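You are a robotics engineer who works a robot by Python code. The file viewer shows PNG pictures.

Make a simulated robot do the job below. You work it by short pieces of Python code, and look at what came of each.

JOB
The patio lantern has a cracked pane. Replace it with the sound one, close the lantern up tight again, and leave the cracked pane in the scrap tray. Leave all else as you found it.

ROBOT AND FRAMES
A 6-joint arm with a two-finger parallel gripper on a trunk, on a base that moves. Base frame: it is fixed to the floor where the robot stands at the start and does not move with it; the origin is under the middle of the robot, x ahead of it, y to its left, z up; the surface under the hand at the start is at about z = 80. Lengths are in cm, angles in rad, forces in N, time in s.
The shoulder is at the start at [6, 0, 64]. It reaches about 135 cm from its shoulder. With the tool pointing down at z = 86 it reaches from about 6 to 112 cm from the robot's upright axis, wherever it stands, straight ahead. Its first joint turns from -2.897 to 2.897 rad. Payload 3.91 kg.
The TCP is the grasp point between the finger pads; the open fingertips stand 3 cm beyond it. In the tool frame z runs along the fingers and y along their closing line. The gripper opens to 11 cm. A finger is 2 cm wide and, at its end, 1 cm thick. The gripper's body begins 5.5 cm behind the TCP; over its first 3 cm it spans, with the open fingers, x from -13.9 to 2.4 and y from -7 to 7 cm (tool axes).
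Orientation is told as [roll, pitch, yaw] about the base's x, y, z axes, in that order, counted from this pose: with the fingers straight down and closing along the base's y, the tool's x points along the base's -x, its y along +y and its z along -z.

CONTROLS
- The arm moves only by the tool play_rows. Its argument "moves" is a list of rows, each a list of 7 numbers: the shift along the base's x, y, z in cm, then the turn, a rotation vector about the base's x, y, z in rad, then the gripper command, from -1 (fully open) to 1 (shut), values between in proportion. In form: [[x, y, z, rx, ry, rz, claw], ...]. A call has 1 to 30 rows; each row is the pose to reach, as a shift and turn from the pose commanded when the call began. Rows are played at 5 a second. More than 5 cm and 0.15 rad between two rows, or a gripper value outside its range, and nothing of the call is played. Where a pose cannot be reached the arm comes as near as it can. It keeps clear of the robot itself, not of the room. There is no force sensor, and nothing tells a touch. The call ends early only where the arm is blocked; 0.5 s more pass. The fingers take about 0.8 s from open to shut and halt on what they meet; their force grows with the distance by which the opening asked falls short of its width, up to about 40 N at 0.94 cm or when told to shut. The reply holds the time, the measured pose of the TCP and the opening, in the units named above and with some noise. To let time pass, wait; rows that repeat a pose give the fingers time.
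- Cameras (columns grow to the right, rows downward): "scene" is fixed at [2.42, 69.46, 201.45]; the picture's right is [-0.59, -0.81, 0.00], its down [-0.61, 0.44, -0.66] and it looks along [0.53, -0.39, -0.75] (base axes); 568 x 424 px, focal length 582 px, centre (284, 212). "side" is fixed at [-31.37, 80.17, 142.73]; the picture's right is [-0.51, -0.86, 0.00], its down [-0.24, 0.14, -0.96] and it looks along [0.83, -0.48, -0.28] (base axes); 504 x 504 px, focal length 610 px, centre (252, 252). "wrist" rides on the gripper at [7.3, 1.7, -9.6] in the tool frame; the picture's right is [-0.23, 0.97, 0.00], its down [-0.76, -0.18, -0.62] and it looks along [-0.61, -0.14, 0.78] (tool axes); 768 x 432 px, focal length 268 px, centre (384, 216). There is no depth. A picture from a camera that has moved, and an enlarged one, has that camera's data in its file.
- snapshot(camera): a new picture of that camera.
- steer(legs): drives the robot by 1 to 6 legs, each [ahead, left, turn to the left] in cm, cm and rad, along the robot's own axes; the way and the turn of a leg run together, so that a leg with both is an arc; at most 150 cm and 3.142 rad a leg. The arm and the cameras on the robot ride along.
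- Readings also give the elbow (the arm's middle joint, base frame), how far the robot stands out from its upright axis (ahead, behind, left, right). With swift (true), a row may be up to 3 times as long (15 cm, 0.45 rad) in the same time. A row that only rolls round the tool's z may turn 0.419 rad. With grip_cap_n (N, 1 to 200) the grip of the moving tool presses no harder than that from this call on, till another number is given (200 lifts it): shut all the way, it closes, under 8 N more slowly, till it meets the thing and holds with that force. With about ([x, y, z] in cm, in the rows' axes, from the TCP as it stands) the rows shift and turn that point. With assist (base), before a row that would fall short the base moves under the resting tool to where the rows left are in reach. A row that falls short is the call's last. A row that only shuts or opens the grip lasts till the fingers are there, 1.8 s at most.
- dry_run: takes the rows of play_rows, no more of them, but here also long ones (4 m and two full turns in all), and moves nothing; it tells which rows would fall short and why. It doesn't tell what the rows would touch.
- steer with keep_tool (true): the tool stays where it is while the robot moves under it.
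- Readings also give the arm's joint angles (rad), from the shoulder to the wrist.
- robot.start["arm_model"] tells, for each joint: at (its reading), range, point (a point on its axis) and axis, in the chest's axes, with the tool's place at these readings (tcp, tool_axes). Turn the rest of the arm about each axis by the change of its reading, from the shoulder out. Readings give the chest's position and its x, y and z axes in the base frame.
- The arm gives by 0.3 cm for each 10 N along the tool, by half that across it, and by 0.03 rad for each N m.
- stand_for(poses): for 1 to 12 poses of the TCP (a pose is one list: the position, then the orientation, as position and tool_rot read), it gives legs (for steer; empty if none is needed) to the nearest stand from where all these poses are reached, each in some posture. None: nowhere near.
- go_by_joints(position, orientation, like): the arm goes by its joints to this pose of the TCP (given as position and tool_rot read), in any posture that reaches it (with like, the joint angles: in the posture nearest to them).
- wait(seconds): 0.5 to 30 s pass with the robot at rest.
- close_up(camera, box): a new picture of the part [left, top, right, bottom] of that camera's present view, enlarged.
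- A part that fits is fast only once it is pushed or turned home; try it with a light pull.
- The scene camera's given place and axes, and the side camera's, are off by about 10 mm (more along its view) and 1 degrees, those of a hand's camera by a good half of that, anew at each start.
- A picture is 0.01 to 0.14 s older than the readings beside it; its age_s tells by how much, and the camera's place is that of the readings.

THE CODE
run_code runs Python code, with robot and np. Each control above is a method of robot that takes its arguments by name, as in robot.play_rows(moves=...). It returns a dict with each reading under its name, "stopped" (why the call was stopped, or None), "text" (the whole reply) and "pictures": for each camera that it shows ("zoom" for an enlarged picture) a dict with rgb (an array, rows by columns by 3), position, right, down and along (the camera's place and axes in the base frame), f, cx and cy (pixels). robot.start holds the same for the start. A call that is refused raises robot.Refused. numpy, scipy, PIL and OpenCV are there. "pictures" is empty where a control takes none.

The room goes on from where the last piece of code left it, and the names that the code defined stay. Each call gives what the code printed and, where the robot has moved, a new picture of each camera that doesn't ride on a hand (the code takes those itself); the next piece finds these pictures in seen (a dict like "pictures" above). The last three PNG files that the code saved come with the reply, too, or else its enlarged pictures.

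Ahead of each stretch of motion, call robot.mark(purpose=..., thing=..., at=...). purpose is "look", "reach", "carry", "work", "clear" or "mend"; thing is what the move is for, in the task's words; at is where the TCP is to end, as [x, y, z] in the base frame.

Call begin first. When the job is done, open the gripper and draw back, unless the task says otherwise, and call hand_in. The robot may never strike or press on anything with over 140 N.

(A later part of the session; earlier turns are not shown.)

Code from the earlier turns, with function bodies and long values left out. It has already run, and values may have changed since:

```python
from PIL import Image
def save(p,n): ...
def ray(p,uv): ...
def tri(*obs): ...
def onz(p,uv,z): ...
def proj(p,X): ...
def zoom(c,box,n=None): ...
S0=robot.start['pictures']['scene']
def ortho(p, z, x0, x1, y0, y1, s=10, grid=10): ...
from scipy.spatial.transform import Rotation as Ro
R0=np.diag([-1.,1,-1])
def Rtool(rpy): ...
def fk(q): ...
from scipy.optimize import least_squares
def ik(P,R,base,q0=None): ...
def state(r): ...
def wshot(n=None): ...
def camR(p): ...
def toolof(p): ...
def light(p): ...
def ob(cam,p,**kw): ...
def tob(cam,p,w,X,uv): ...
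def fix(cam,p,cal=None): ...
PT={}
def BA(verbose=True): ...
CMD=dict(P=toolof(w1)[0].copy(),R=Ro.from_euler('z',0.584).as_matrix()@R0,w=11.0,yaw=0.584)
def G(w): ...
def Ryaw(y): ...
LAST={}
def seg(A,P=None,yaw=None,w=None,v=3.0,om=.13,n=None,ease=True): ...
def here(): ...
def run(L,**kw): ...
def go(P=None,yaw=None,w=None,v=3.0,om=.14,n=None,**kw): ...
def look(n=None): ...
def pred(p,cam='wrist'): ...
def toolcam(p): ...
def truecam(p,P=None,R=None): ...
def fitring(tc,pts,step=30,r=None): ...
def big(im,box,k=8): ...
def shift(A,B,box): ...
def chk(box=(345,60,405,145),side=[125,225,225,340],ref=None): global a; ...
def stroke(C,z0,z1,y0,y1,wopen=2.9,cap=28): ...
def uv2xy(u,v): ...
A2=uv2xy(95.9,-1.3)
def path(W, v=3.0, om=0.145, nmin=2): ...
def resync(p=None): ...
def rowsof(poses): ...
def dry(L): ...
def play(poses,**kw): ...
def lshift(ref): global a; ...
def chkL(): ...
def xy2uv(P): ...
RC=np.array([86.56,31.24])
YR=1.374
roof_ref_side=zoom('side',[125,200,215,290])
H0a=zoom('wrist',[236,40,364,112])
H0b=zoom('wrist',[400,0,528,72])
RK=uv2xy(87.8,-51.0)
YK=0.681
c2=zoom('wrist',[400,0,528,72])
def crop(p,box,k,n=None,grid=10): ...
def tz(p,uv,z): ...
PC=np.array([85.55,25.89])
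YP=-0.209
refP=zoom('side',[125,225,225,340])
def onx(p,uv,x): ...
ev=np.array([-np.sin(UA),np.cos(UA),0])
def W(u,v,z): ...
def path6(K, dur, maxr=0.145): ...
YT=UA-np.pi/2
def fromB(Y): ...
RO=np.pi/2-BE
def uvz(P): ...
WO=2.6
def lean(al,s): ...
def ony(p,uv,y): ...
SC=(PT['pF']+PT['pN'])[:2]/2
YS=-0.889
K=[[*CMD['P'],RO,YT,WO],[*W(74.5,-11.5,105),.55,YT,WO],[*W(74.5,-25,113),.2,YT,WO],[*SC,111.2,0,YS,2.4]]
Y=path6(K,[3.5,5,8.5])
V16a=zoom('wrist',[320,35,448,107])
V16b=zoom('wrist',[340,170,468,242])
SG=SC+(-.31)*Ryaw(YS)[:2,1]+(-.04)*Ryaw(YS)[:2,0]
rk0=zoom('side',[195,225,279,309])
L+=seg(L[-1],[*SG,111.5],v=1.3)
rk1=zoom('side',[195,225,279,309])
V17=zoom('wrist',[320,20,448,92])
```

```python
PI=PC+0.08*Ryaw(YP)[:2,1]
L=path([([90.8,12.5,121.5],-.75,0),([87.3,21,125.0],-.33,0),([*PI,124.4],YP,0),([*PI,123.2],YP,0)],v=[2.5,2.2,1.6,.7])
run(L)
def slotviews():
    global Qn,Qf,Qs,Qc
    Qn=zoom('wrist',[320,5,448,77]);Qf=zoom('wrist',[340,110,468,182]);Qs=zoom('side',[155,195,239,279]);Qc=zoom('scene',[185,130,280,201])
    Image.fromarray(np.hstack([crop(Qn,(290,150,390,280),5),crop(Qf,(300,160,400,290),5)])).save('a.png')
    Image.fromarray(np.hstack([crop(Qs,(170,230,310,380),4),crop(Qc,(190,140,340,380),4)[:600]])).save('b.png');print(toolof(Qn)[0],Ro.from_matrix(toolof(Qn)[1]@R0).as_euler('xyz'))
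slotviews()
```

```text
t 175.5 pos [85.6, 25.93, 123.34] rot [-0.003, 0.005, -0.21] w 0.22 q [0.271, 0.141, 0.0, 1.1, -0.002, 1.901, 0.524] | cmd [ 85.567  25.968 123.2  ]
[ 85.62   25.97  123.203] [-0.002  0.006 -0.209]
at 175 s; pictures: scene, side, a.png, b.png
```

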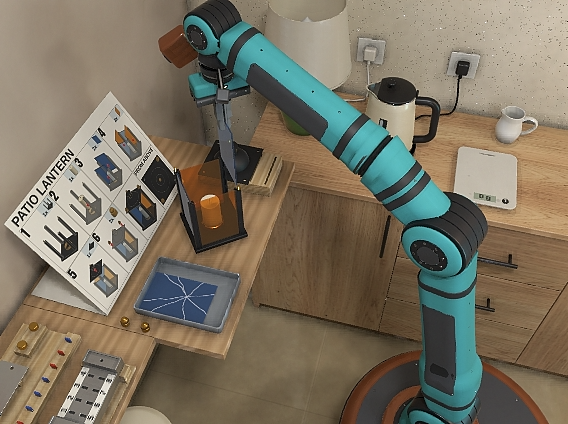

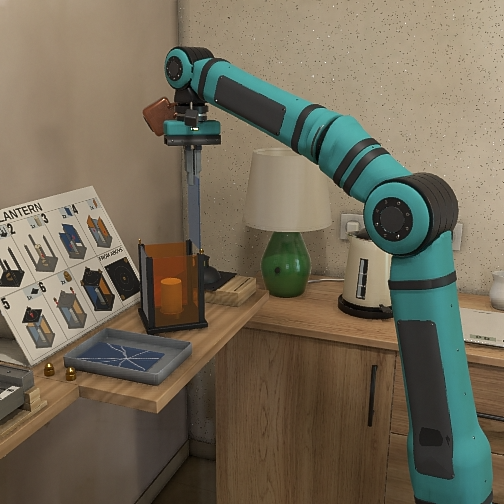

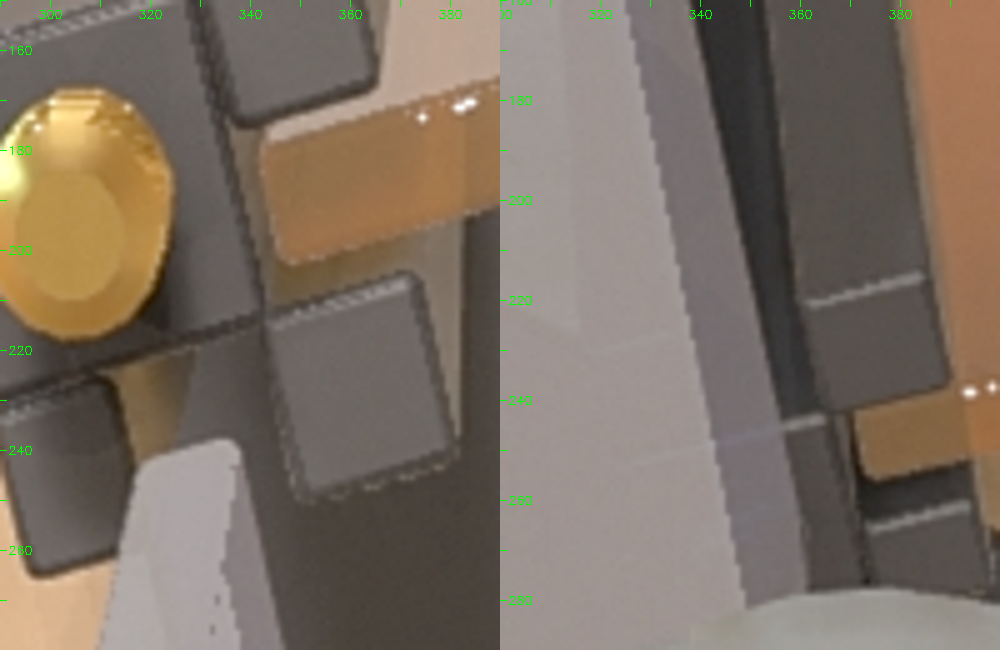

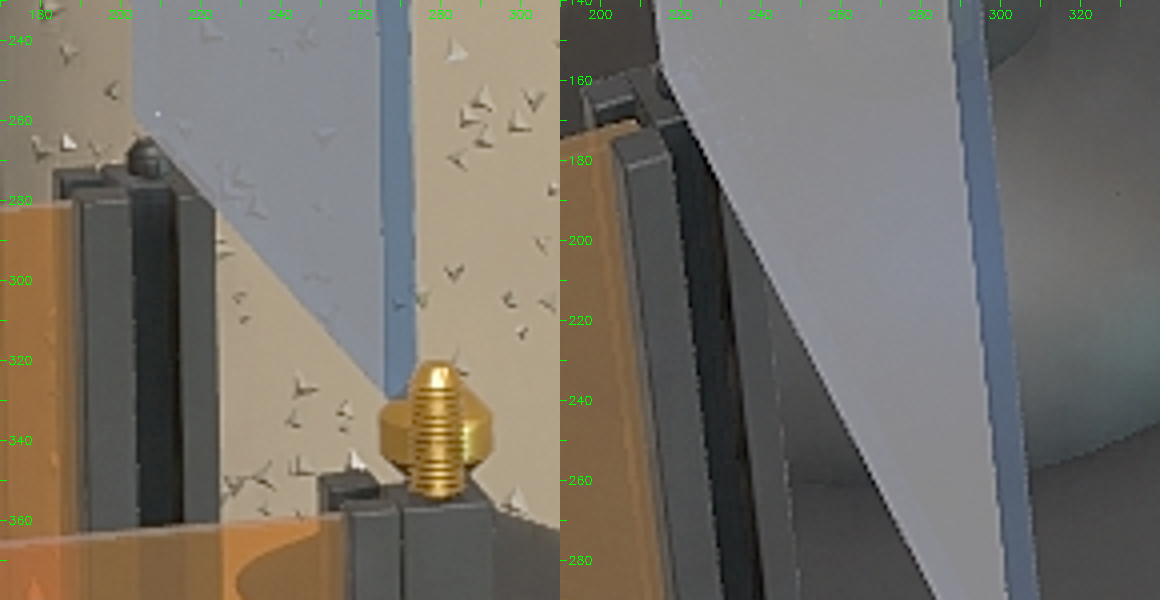

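```python
zs_=16.73
print('pane near',[tz(Qn,uv,16.05) for uv in [(317.5,242),(337.5,237)]])
print('pane +y bottom edge',[tz(Qf,uv,16.05) for uv in [(338.5,160),(351,220),(361.5,275)]])
print('slot near',[tz(Qn,uv,zs_) for uv in [(312,224),(343,213.5),(350,251),(316,244)]])
print('slot far',[tz(Qf,uv,zs_) for uv in [(360,221),(365,243),(365,244)]])
# fixed cameras: the pane's corners against the slots
print(proj(fix('side',Qs),[80,27,106.5])-proj(fix('side',Qs),[80,27,107.5]))
```

```text
pane near [array([ 5.018, -0.138, 16.05 ]), array([ 5.011,  0.148, 16.05 ])]
pane +y bottom edge [array([-3.188,  0.175, 16.05 ]), array([-4.301,  0.168, 16.05 ]), array([-5.367,  0.145, 16.05 ])]
slot near [array([ 5.178, -0.196, 16.73 ]), array([ 5.198,  0.263, 16.73 ]), array([ 4.737,  0.249, 16.73 ]), array([ 4.932, -0.203, 16.73 ])]
slot far [array([-4.664,  0.291, 16.73 ]), array([-5.099,  0.297, 16.73 ]), array([-5.118,  0.294, 16.73 ])]
[ 0.406 27.591]
at 175 s; pictures: none, as the robot has not moved
```

```python
PI=PI+0.035*Ryaw(YP)[:2,1]+0.04*Ryaw(YP)[:2,0];YI=YP+.002
robot.mark(purpose='work',thing='sound pane',at=[*PI,107.4])
go([*PI,121.9],YI,n=5)
slotviews();lshift(refP)
```

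```text
t 176.7 pos [85.65, 25.9, 122.04] rot [-0.003, 0.005, -0.21] w 0.22 q [0.271, 0.131, 0.0, 1.138, 0.0, 1.874, 0.524] | cmd [ 85.535  26.011 121.9  ]
[ 85.591  25.961 122.029] [-0.003  0.006 -0.21 ]
[[0.02, -0.04, 1.0], [-0.02, 0.01, 1.0], [0.01, -0.14, 0.98]]
at 177 s; pictures: scene, side, a.png, b.png
```

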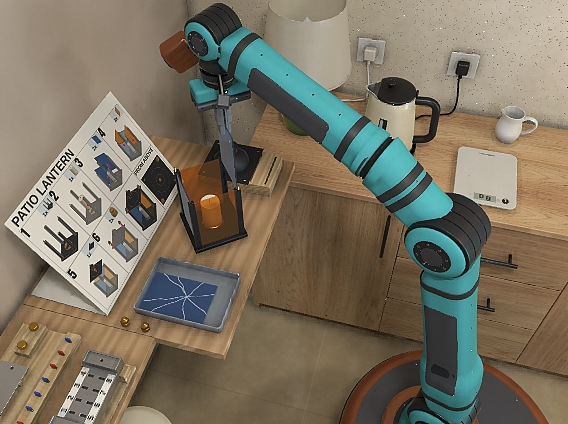

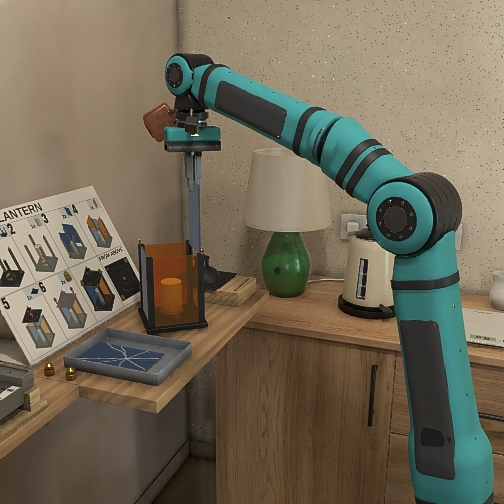

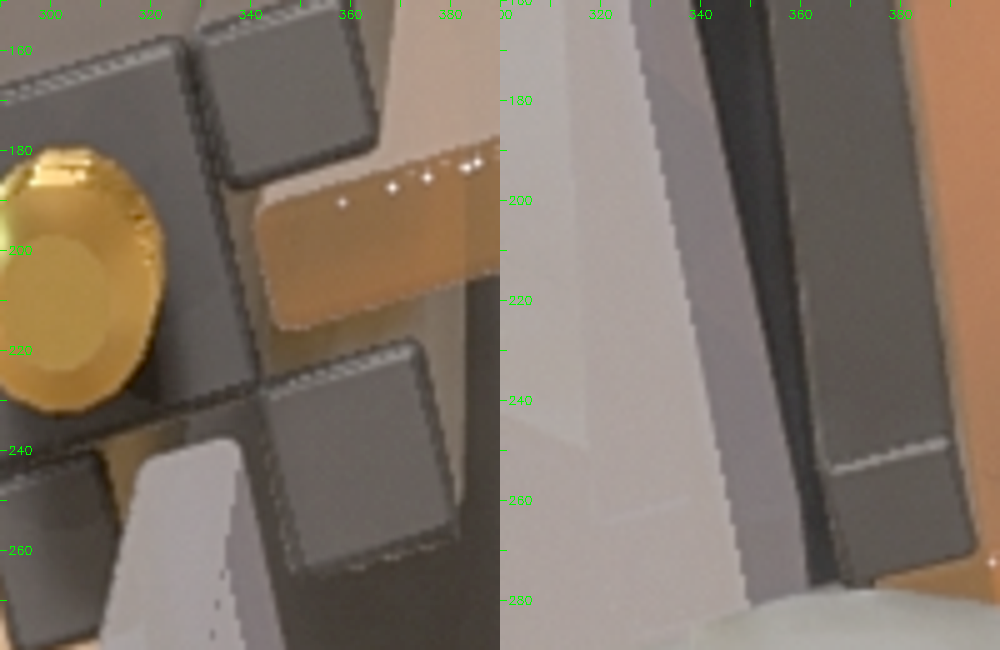

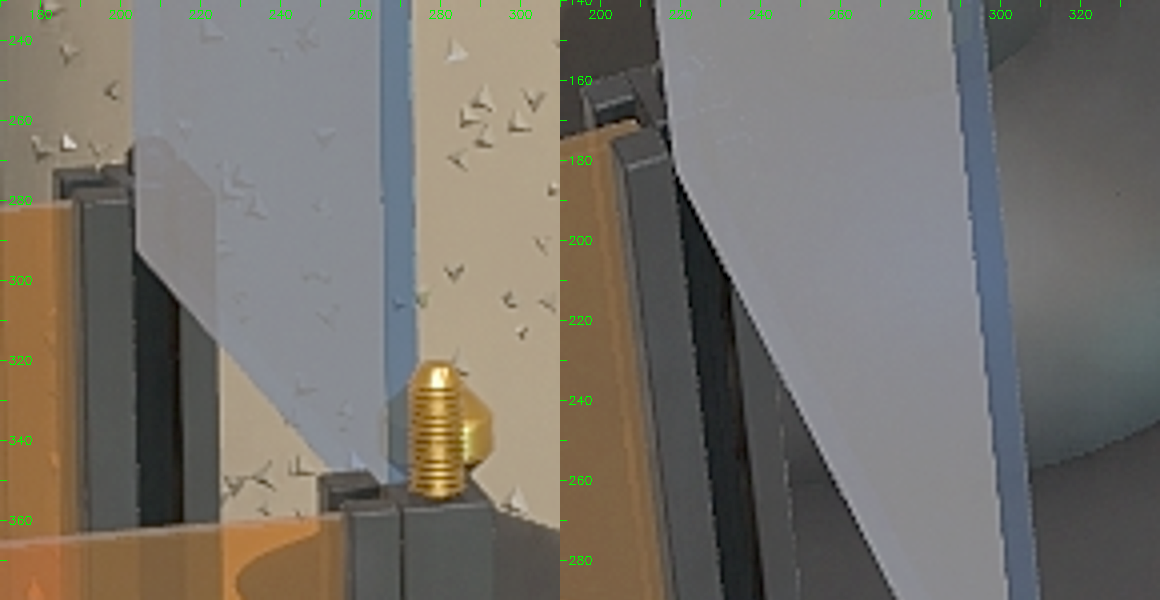

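```python
PE=np.array([85.50,25.92])
go([*(PI+PE)/2,114.5],v=1.5)
g1=zoom('wrist',[320,40,448,112]);s=lshift(refP);dz=LAST['r']['position'][2]-CMD['P'][2]
slip=shift(zoom('wrist',[320,40,448,112])['rgb'],g1['rgb'],(250,280,320,330));print(dz)
if s<2 and dz<.35:
    L=seg(here(),[*PE,108.2],v=1.5);L+=seg(L[-1],[*PE,107.25],n=3);run(L)
g2=zoom('wrist',[320,40,448,112]);lshift(refP)
Image.fromarray(np.vstack([g1['rgb'],g2['rgb']])).save('a.png');zoom('side',[130,215,230,335],'b.png')
```

```text
t 178.5 pos [85.45, 25.95, 114.64] rot [-0.001, 0.005, -0.21] w 0.22 q [0.271, 0.087, 0.0, 1.332, 0.0, 1.723, 0.524] | cmd [ 85.517  25.965 114.5  ]
[[0.02, -0.03, 1.0], [-0.02, 0.01, 1.0], [0.0, -0.14, 0.98]]
0.14000000000000057
t 180.6 pos [85.46, 25.89, 107.41] rot [-0.001, 0.005, -0.209] w 0.22 q [0.271, 0.066, 0.0, 1.492, 0.0, 1.585, 0.524] | cmd [ 85.5   25.92 107.25]
[[0.03, -0.04, 1.0], [-0.02, -0.0, 1.0], [0.0, -0.14, 0.98]]
at 181 s; pictures: scene, side, a.png, b.png
```

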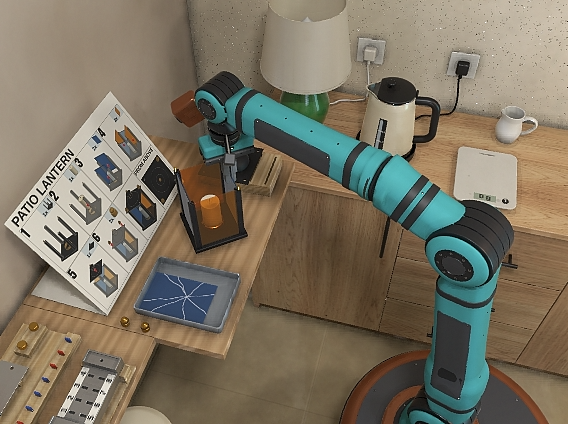

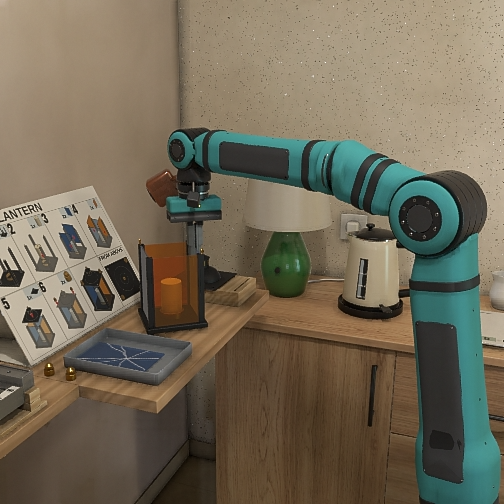

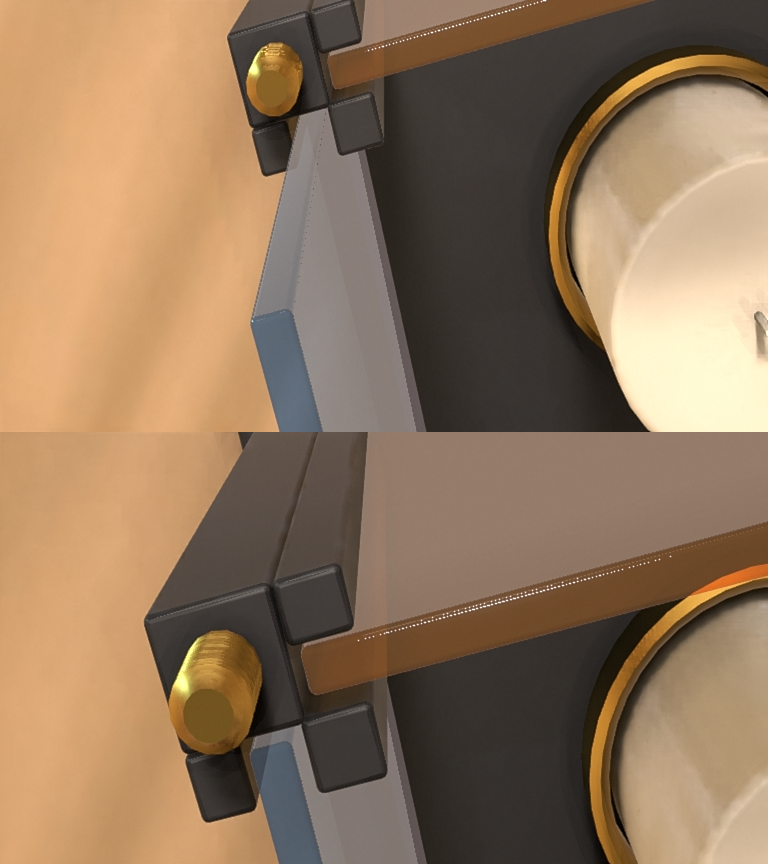

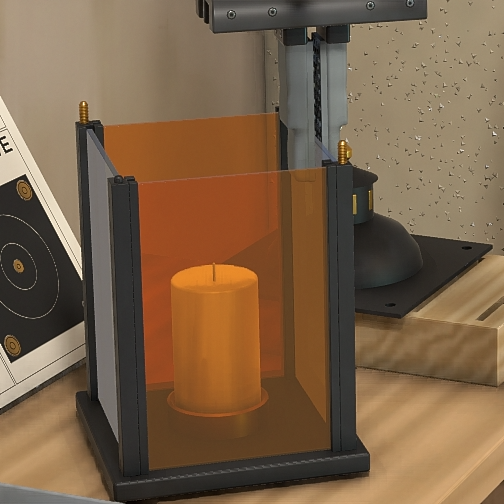

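```python
go([*PE,107.0],n=2);g3=zoom('wrist',[320,40,448,112])
robot.mark(purpose='clear',thing='sound pane',at=[*PE,112])
L=[(CMD['P'].copy(),CMD['yaw'],2.2)];L+=seg(L[-1],[*PE,112.2],w=2.6,v=2);run(L)
E1=zoom('wrist',[320,35,448,107]);E2=zoom('wrist',[340,170,468,242]);E3=zoom('wrist',[500,160,628,232]);w18=look('c.png')
Image.fromarray(np.hstack([crop(E1,(200,60,420,280),3),crop(E2,(290,160,510,380),3)])).save('a.png');save(g3,'b.png')
```

```text
t 181.2 pos [85.42, 25.89, 107.39] rot [-0.002, -0.001, -0.21] w 0.22 q [0.269, 0.065, 0.0, 1.494, 0.0, 1.58, 0.524] | cmd [ 85.5   25.92 107.  ]
t 183.0 pos [85.56, 25.9, 112.48] rot [0.0, -0.001, -0.21] w 2.51 q [0.271, 0.077, 0.0, 1.388, 0.0, 1.676, 0.522] | cmd [ 85.5   25.92 112.2 ]
cam-derived tool [ 85.573  25.817 112.437] [-0.001  0.002 -0.208]
at 183 s; pictures: scene, side, c.png, a.png, b.png
```

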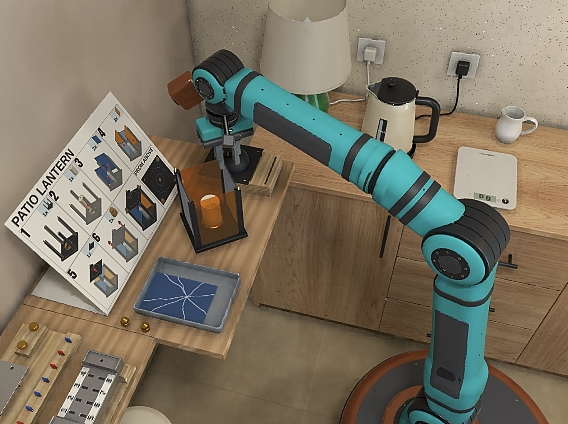

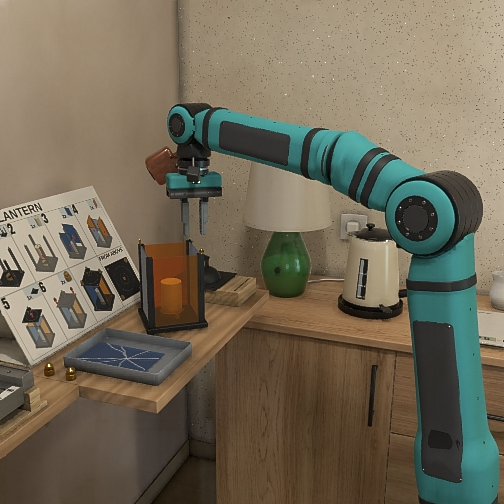

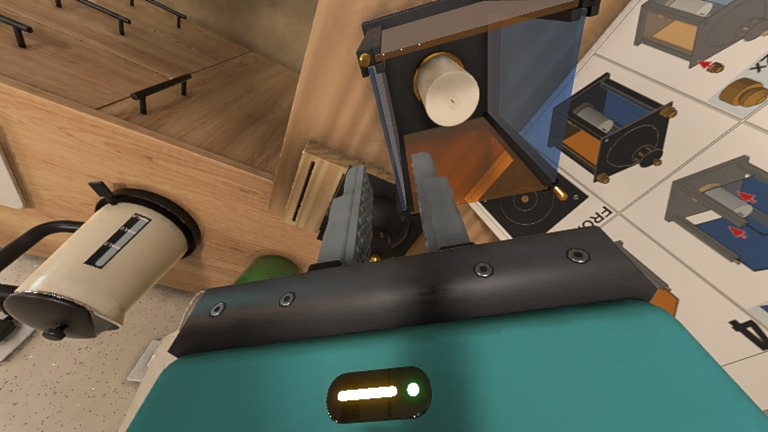

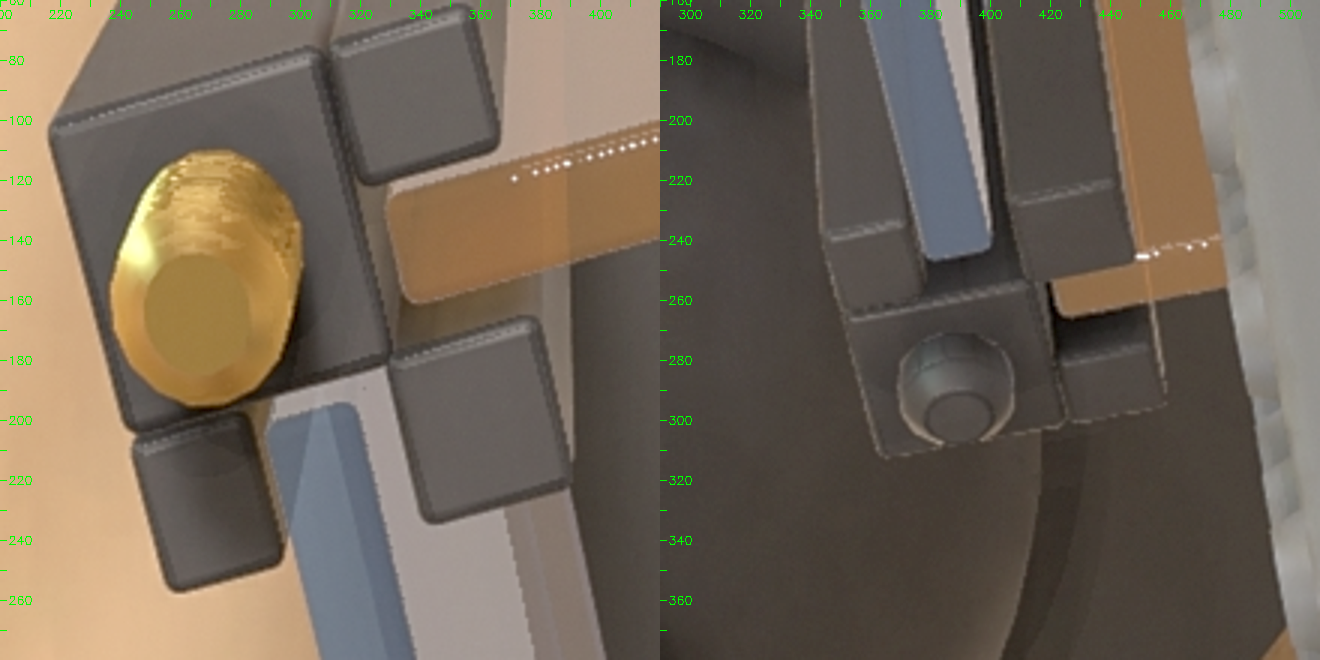

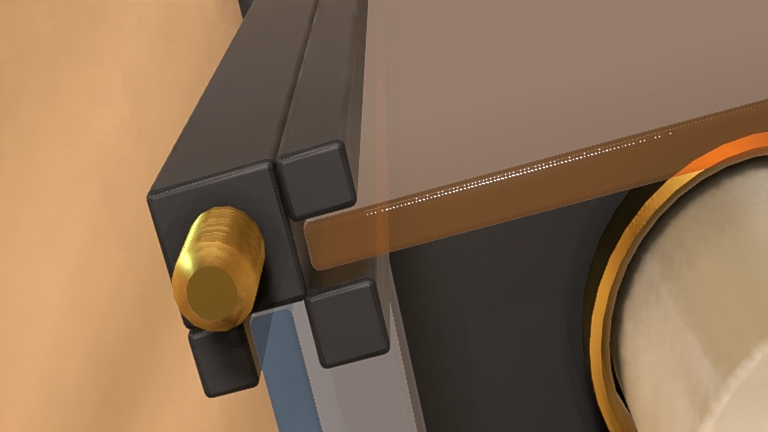

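```python
robot.mark(purpose='reach',thing='lantern roof',at=[*RK,100.05])
L=path([([95,20.2,113],.35,5.0),([*RK,107],YK-.01,5.8),([*RK,100.08],YK,5.8)],v=[2.5,2.5,1.8]);run(L)
c3=zoom('wrist',[400,0,528,72]);c4=zoom('wrist',[236,40,364,112]);look('a.png')
print(shift(c2['rgb'],c3['rgb'],(390,120,490,240)))
Image.fromarray(np.vstack([c2['rgb'],c3['rgb']])).save('b.png')
```

```text
t 185.8 pos [100.14, 17.35, 100.25] rot [0.0, 0.001, 0.681] w 5.71 q [0.438, 0.272, 0.0, 1.361, 0.0, 1.506, -0.536] | cmd [100.048  17.389 100.08 ]
cam-derived tool [100.121  17.285 100.102] [0.001 0.001 0.681]
[-3.    -8.     0.994]
at 186 s; pictures: scene, side, a.png, b.png
```

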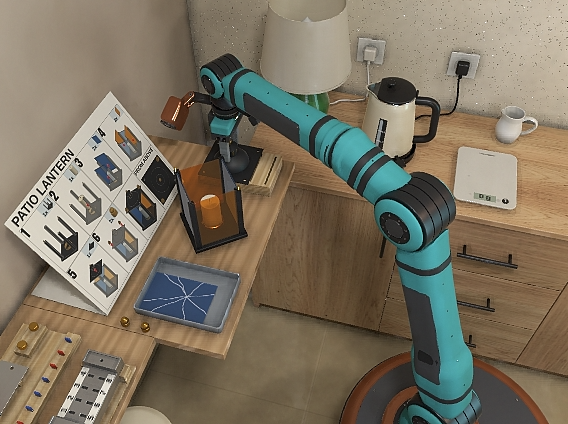

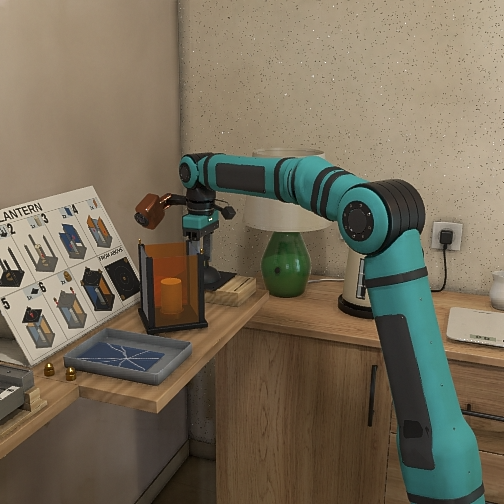

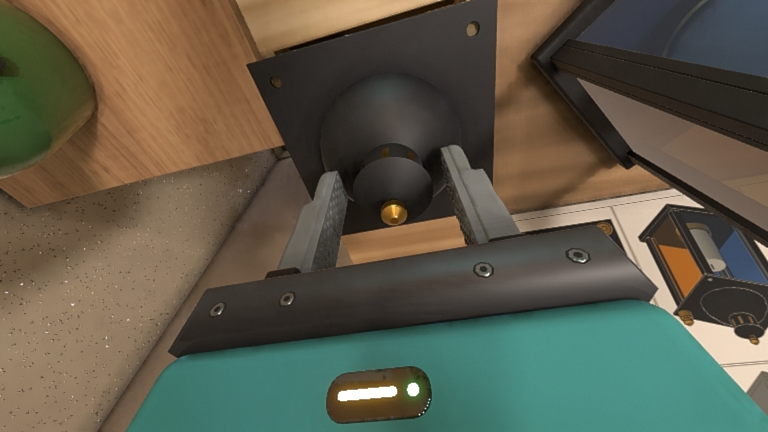

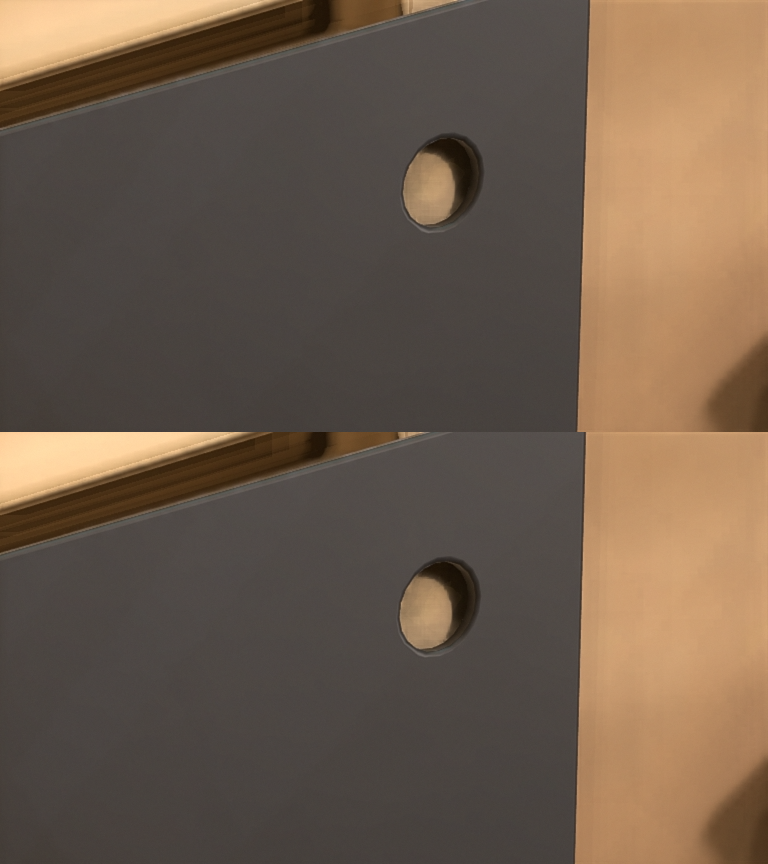

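```python
robot.mark(purpose='carry',thing='lantern roof',at=[*RC,113.2])
L=[(CMD['P'].copy(),YK,0.)];CMD['w']=0
L+=path([([*RK,104],YK,0),([*RK,115],YK+.02,0),([90,27.5,117],1.15,0),([*RC,116.2],YR,0),([*RC,114.55],YR,0)],v=[1.5,2.6,2.5,1.6,.8])
run(L,grip_cap_n=25)
def roofviews():
    global H1a,H1b
    H1a=zoom('wrist',[236,40,364,112]);H1b=zoom('wrist',[400,0,528,72])
    Image.fromarray(np.hstack([np.vstack([crop(H0a,(160,170,340,320),3),crop(H1a,(160,170,340,320),3)]),np.vstack([crop(H0b,(350,105,530,255),3),crop(H1b,(350,105,530,255),3)])])).save('a.png')
    zoom('side',[128,205,216,293],'b.png');zoom('scene',[160,135,255,206],'c.png');print(toolof(H1a)[0])
roofviews()
```

```text
t 190.7 pos [86.8, 31.3, 114.61] rot [-0.001, 0.006, 1.374] w 4.14 q [0.197, 0.136, 0.0, 1.271, -0.003, 1.733, -0.99] | cmd [ 86.56  31.24 114.55]
[ 86.672  31.323 114.685]
at 191 s; pictures: scene, side, a.png, b.png, c.png
```

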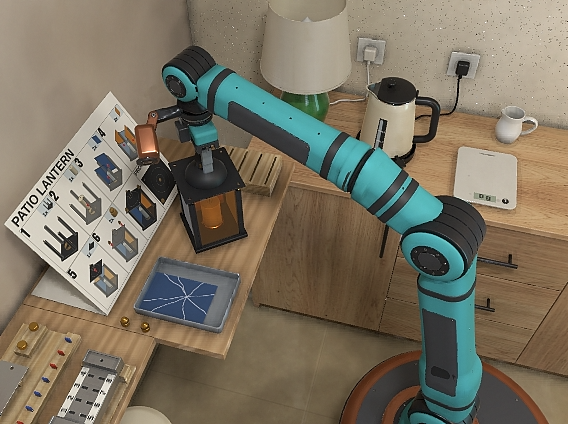

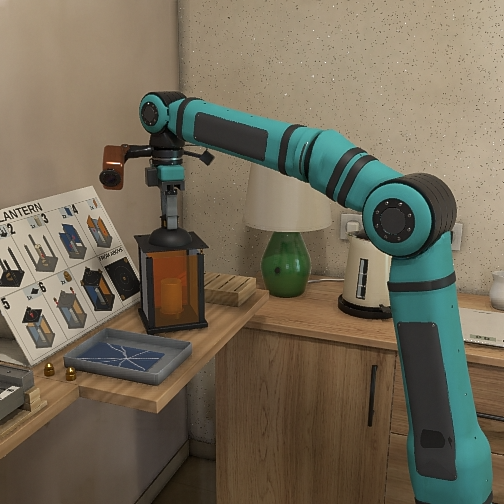

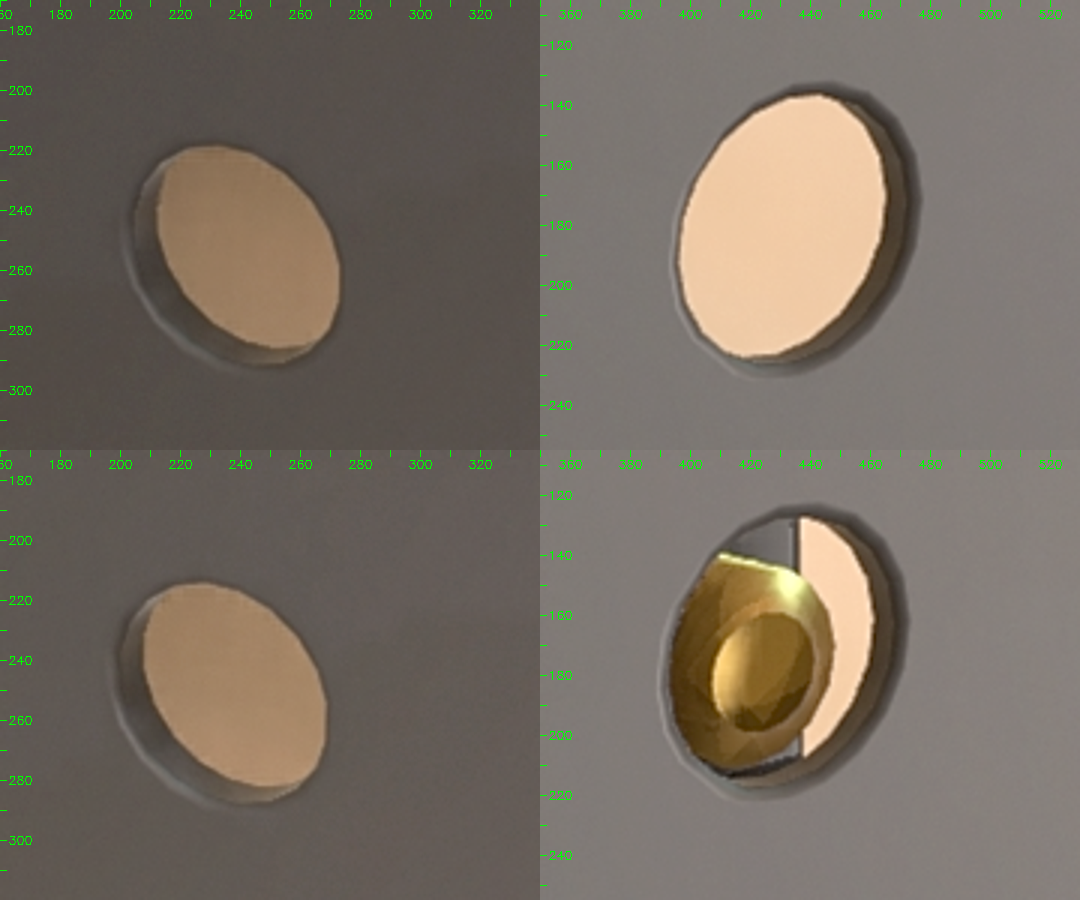

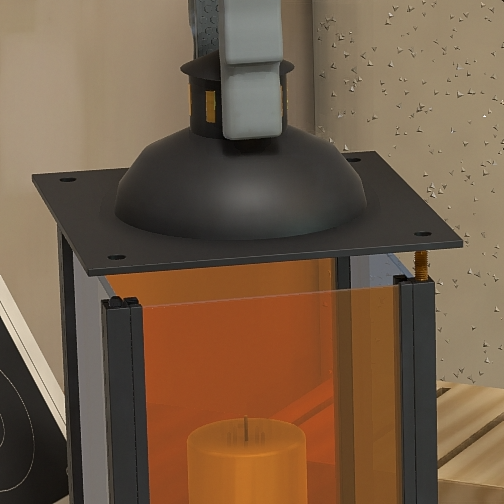

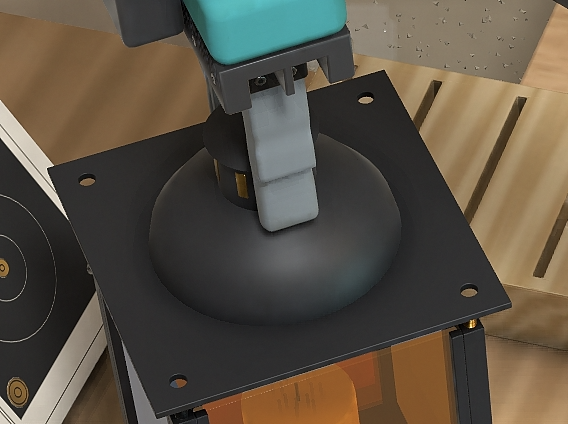

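```python
hR=tz(H1b,(431,172),6.6);hF=tz(H1a,(233,251),6.6);sR=tz(H1b,(424,178),7.1)
hR0=tz(H0b,(435,181),6.55);hF0=tz(H0a,(237,255),6.55)
print(hR,hF,sR,hR0,hF0,np.linalg.norm(hR-hF))
ang=lambda a,b: np.arctan2(*(a-b)[1::-1])
print(ang(hR,hF),ang(hR0,hF0))
# roof's near edge against the lantern's base edge, both seen from the hand
e=zoom('wrist',[310,0,502,108],'a.png')
print(CMD['R']@(sR-hR))
```

```text
[5.478 5.582 6.6  ] [ 5.531 -5.581  6.6  ] [5.384 5.645 7.1  ] [5.411 5.601 6.55 ] [ 5.496 -5.54   6.55 ] 11.16292330071083
1.5755220638173244 1.5784184887853403
[-0.043  0.105 -0.5  ]
at 191 s; pictures: a.png
```

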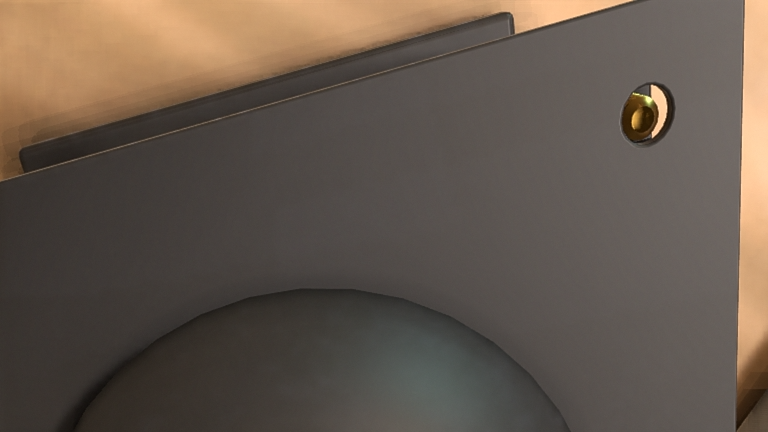

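```python
RC2=RC+[-.03,.08]
L=seg(here(),[*RC2,114.25],YR-.004,n=2);L+=seg(L[-1],[*RC2,113.1],n=4);run(L)
roofviews();lshift(refP)
a2=zoom('side',[125,200,215,290]);Image.fromarray(np.hstack([roof_ref_side['rgb'],a2['rgb']])).save('b.png')
```

```text
t 192.3 pos [86.58, 31.35, 113.28] rot [0.001, 0.006, 1.374] w 4.14 q [0.195, 0.131, 0.0, 1.304, -0.003, 1.707, -0.988] | cmd [ 86.53  31.32 113.1 ]
[ 86.64   31.303 113.232]
[[0.02, -0.03, 1.0], [0.02, 0.09, 0.96], [0.0, -0.14, 0.98]]
at 192 s; pictures: scene, side, a.png, c.png, b.png
```

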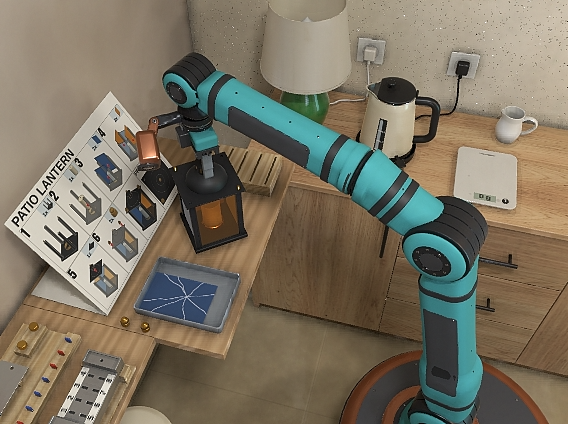

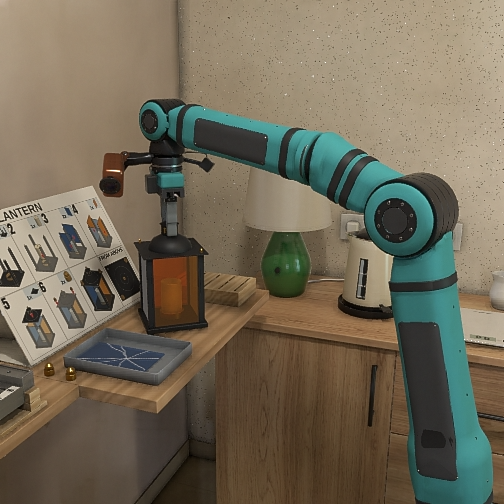

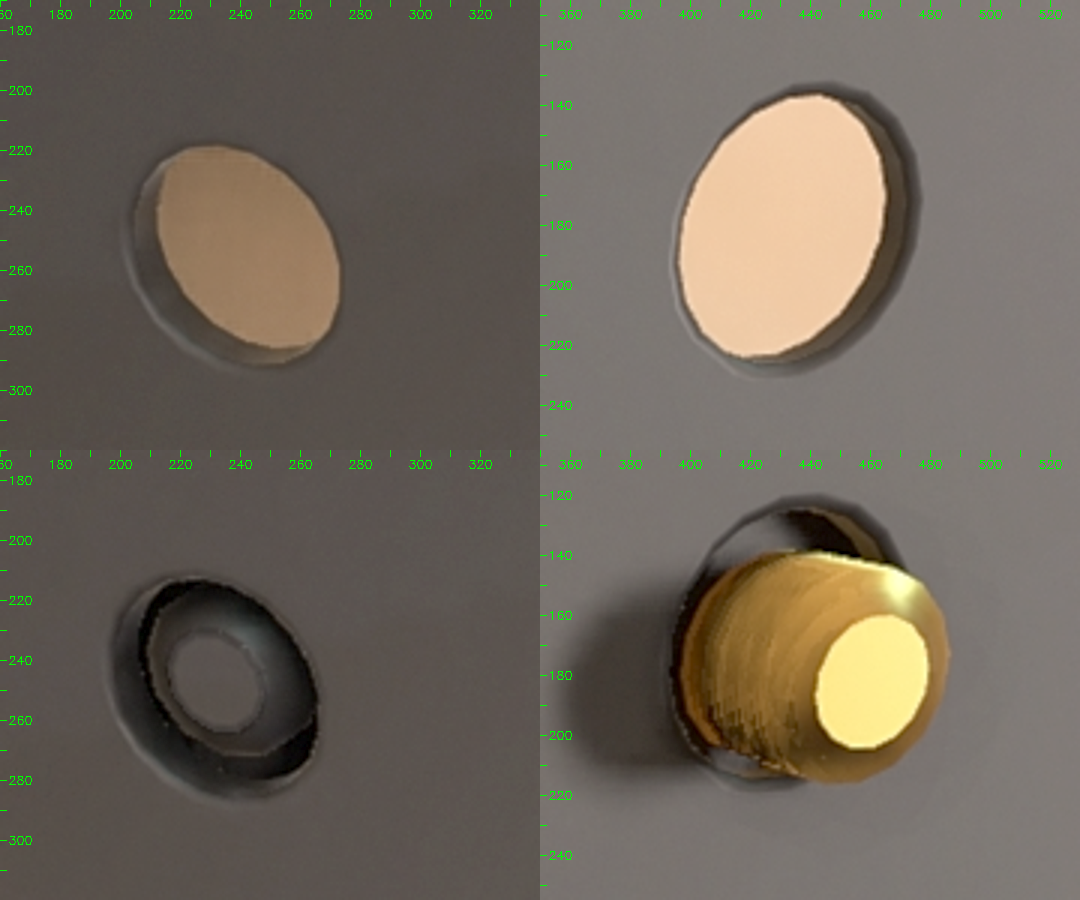

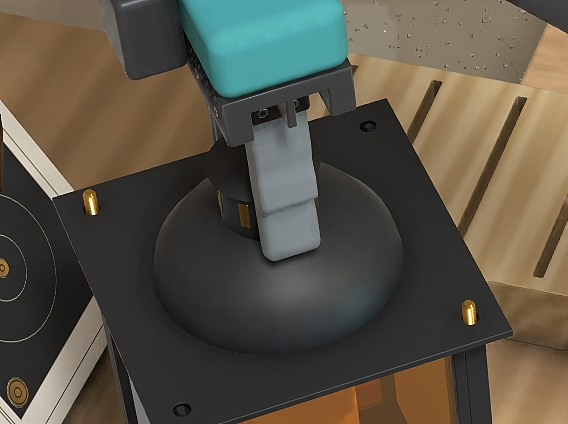

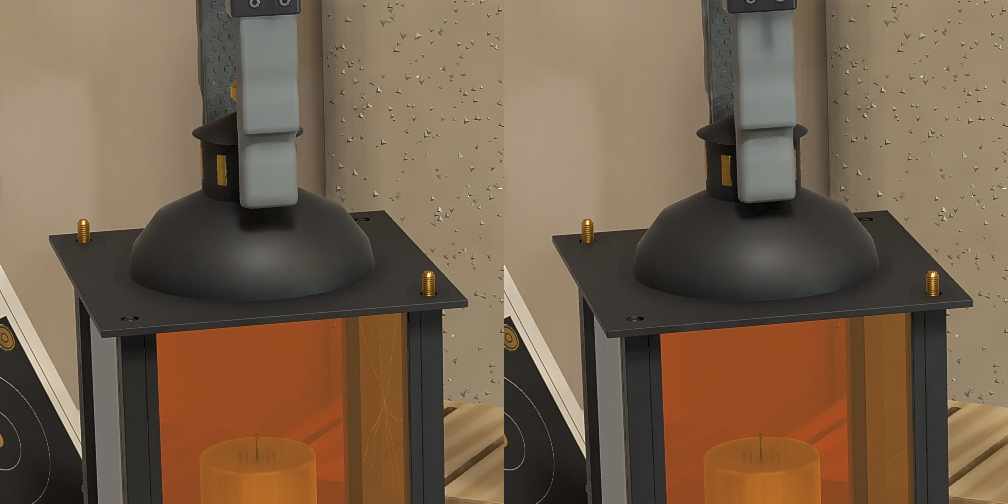

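```python
robot.mark(purpose='clear',thing='lantern roof',at=[*RC,119])
run([(CMD['P'].copy(),CMD['yaw'],5.6)])
robot.mark(purpose='reach',thing='far lantern nut',at=[*A2,93.05])
A2g=A2+[.08,.06]
L=path([([*RC2,118],YR,5.6),([83.5,38,119],1.5,5.0),([76.5,54,110],2.05,3.2),([*A2g,98],2.27,2.9),([*A2g,93.05],2.27,2.9)],v=[1.8,2.2,3.2,3,1.4]);run(L)
V19=zoom('wrist',[326,140,454,212],'a.png');print(toolof(V19)[0]);zoom('side',[30,315,114,399],'b.png')
print(proj(toolcam(V19),[0,0,1.05]),proj(toolcam(V19),[0,0,1.15]))
```

```text
t 192.9 pos [86.54, 31.31, 113.27] rot [0.001, -0.003, 1.375] w 5.65 q [0.199, 0.129, 0.0, 1.309, 0.002, 1.698, -0.99] | cmd [ 86.53  31.32 113.1 ]
t 198.2 pos [74.67, 60.81, 93.05] rot [0.002, 0.002, 2.267] w 2.93 q [-0.251, 0.239, 0.0, 1.534, -0.003, 1.365, -1.433] | cmd [74.375 60.728 93.05 ]
[74.583 60.695 92.912]
[396.776 327.501] [396.458 320.942]
at 198 s; pictures: scene, side, a.png, b.png
```

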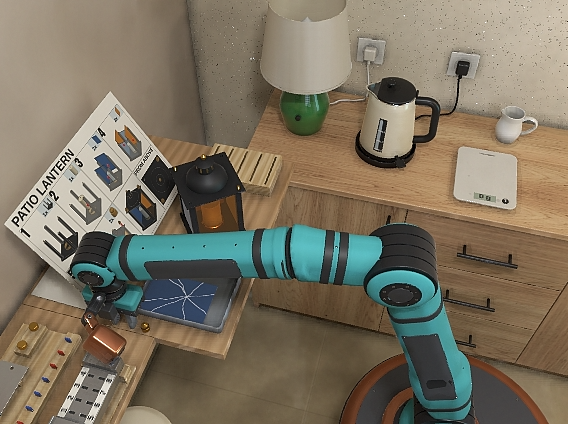

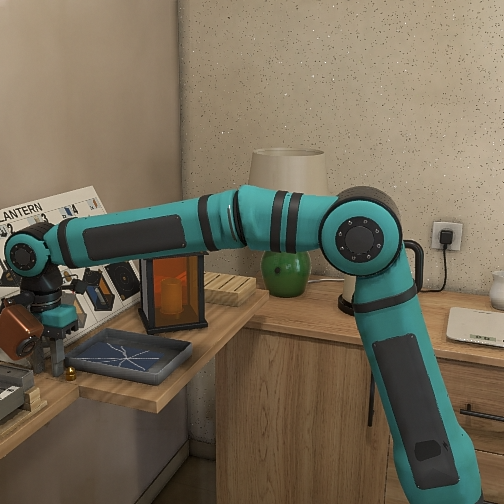

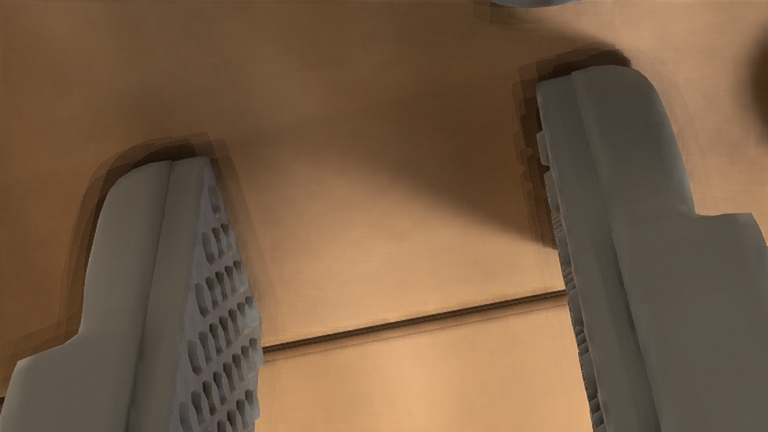

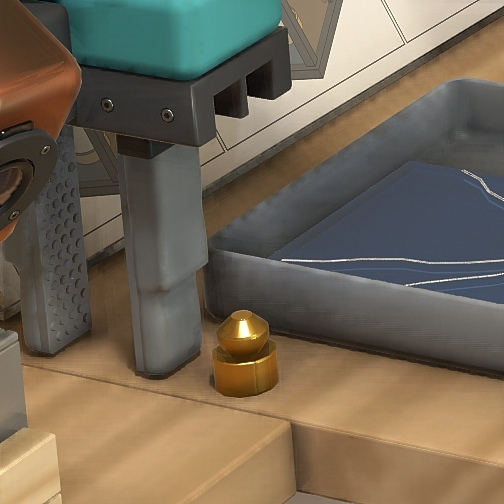

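```python
look('a.png');zoom('scene',[0,250,240,424],'b.png');zoom('side',[0,290,214,504],'c.png');print(LAST['r']['text'])
for P,y,w in L[-12:]: print(P,round(y,3),round(w,2))
```

```text
cam-derived tool [74.583 60.695 92.912] [0.001 0.004 2.268]
time: 198.2
position: [74.67, 60.81, 93.05]
tool_rot: [0.002, 0.002, 2.267]
gripper_width: 2.93
joint angles: [-0.251, 0.239, 0.0, 1.534, -0.003, 1.365, -1.433]
elbow: [37.7, 19.92, 120.85]
joints allow a turn about the tool's z of: [4.363, -1.571]
robot x, y, heading: [20.34, 3.03, 0.578]
stands out: [83.1, 30.5, 31.7, 30.5]
chest position: [25.34, 6.52, 63.9]
chest axes: [[0.8346, 0.5509, -0.0041], [-0.5509, 0.8346, -0.0008], [0.003, 0.0029, 1.0]]
[ 79.013  47.897 114.948] 1.826 3.82
[ 77.866  50.54  113.052] 1.925 3.51
[ 76.921  52.86  111.104] 2.011 3.28
[ 76.239  54.762 109.164] 2.075 3.16
[ 75.615  56.674 106.687] 2.138 3.07
[ 75.052  58.476 103.862] 2.197 2.99
[ 74.622  59.896 101.069] 2.243 2.93
[74.394 60.664 98.686] 2.268 2.9
[74.375 60.728 96.919] 2.27 2.9
[74.375 60.728 95.379] 2.27 2.9
[74.375 60.728 94.072] 2.27 2.9
[74.375 60.728 93.05 ] 2.27 2.9
at 198 s; pictures: a.png, b.png, c.png
```

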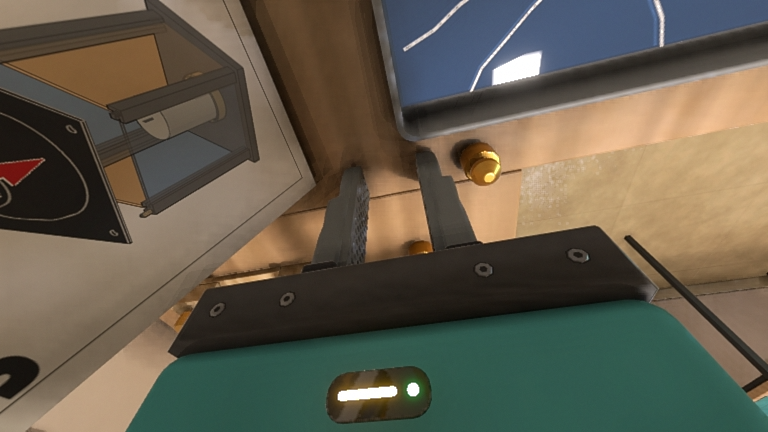

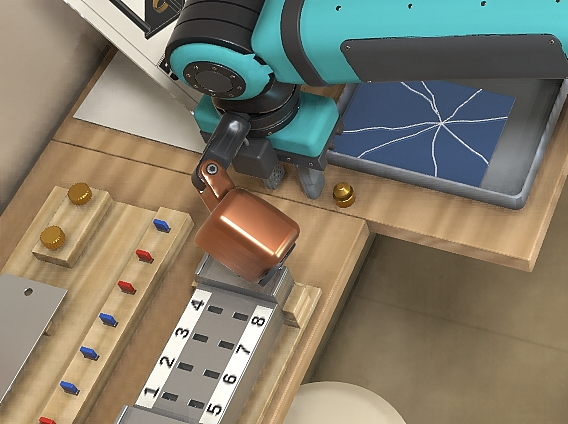

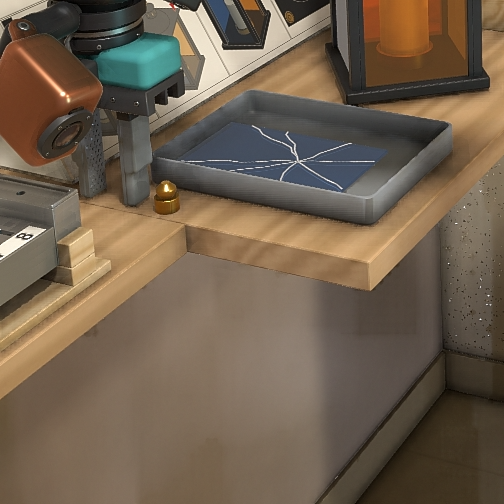

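```python
Z=zoom('wrist',[356,205,484,277],'a.png');print(onz(fix('wrist',Z),(385,260),90.6));zoom('side',[0,330,84,414],'b.png');zoom('scene',[70,300,165,371],'c.png')
```

```text
[70.462 64.425 90.6  ]
at 198 s; pictures: a.png, b.png, c.png
```

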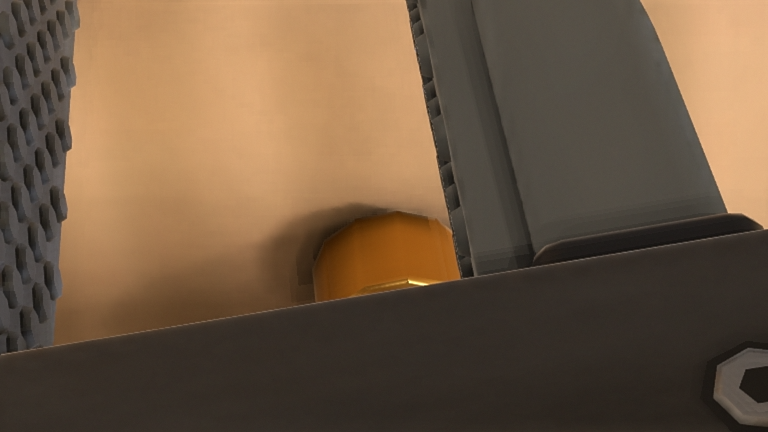

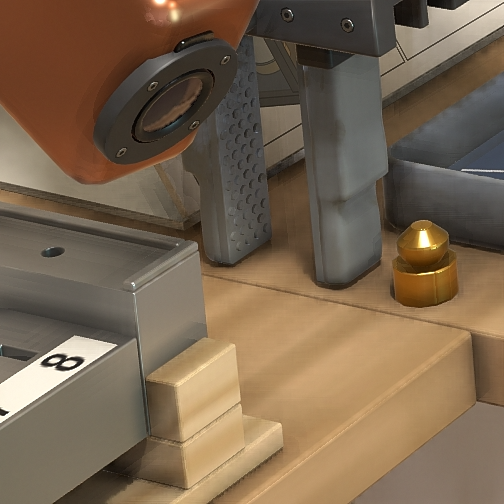

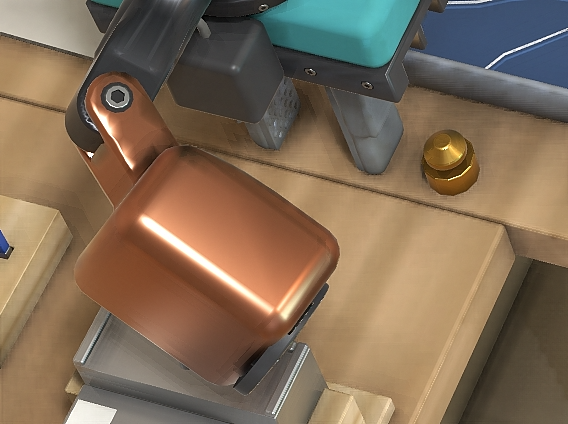

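```python
q=fix('wrist',Z)
pts=np.array([onz(q,uv,89.77) for uv in [(324,238),(356,217),(398,210),(435,219)]]);print(pts)
def fc(x): return np.hypot(pts[:,0]-x[0],pts[:,1]-x[1])-.93
c=least_squares(fc,pts.mean(0)[:2]+.9*ev[:2]).x;print(c,uvz(np.r_[c,0]))
print(np.degrees(np.arctan2(pts[:,1]-c[1],pts[:,0]-c[0]))%30)
zb=zoom('side',[0,330,84,414]);zs3=zoom('scene',[70,300,165,371])
P,e=tri((fix('side',zb),(196,243)),(fix('scene',zs3),(305,343)));print(P,e,uvz(P))
z0=dict(light(S0));k=424/124;z0.update(f=S0['f']*k,cx=(284-0)*k,cy=(212-300)*k)
P,e=tri((fix('side',zb),(196,243)),(fix('scene',z0),(417,197)));print(P,e,uvz(P))
print(uvz(onz(fix('scene',z0),(306,170),P[2])))
```

```text
[[70.774 65.112 89.77 ]
 [70.612 64.651 89.77 ]
 [70.233 64.338 89.77 ]
 [69.771 64.269 89.77 ]]
[69.852 65.19 ] [95.355  6.038  0.   ]
[25.167 24.643 24.126 25.015]
[64.077 65.038 96.01 ] [0.04, 0.04] [90.796  9.585 96.01 ]
[63.915 64.983 96.076] [0.04, 0.04] [90.636  9.646 96.076]
[97.506  9.751 96.076]
at 198 s; pictures: 371_zoom.png, 372_zoom.png
```

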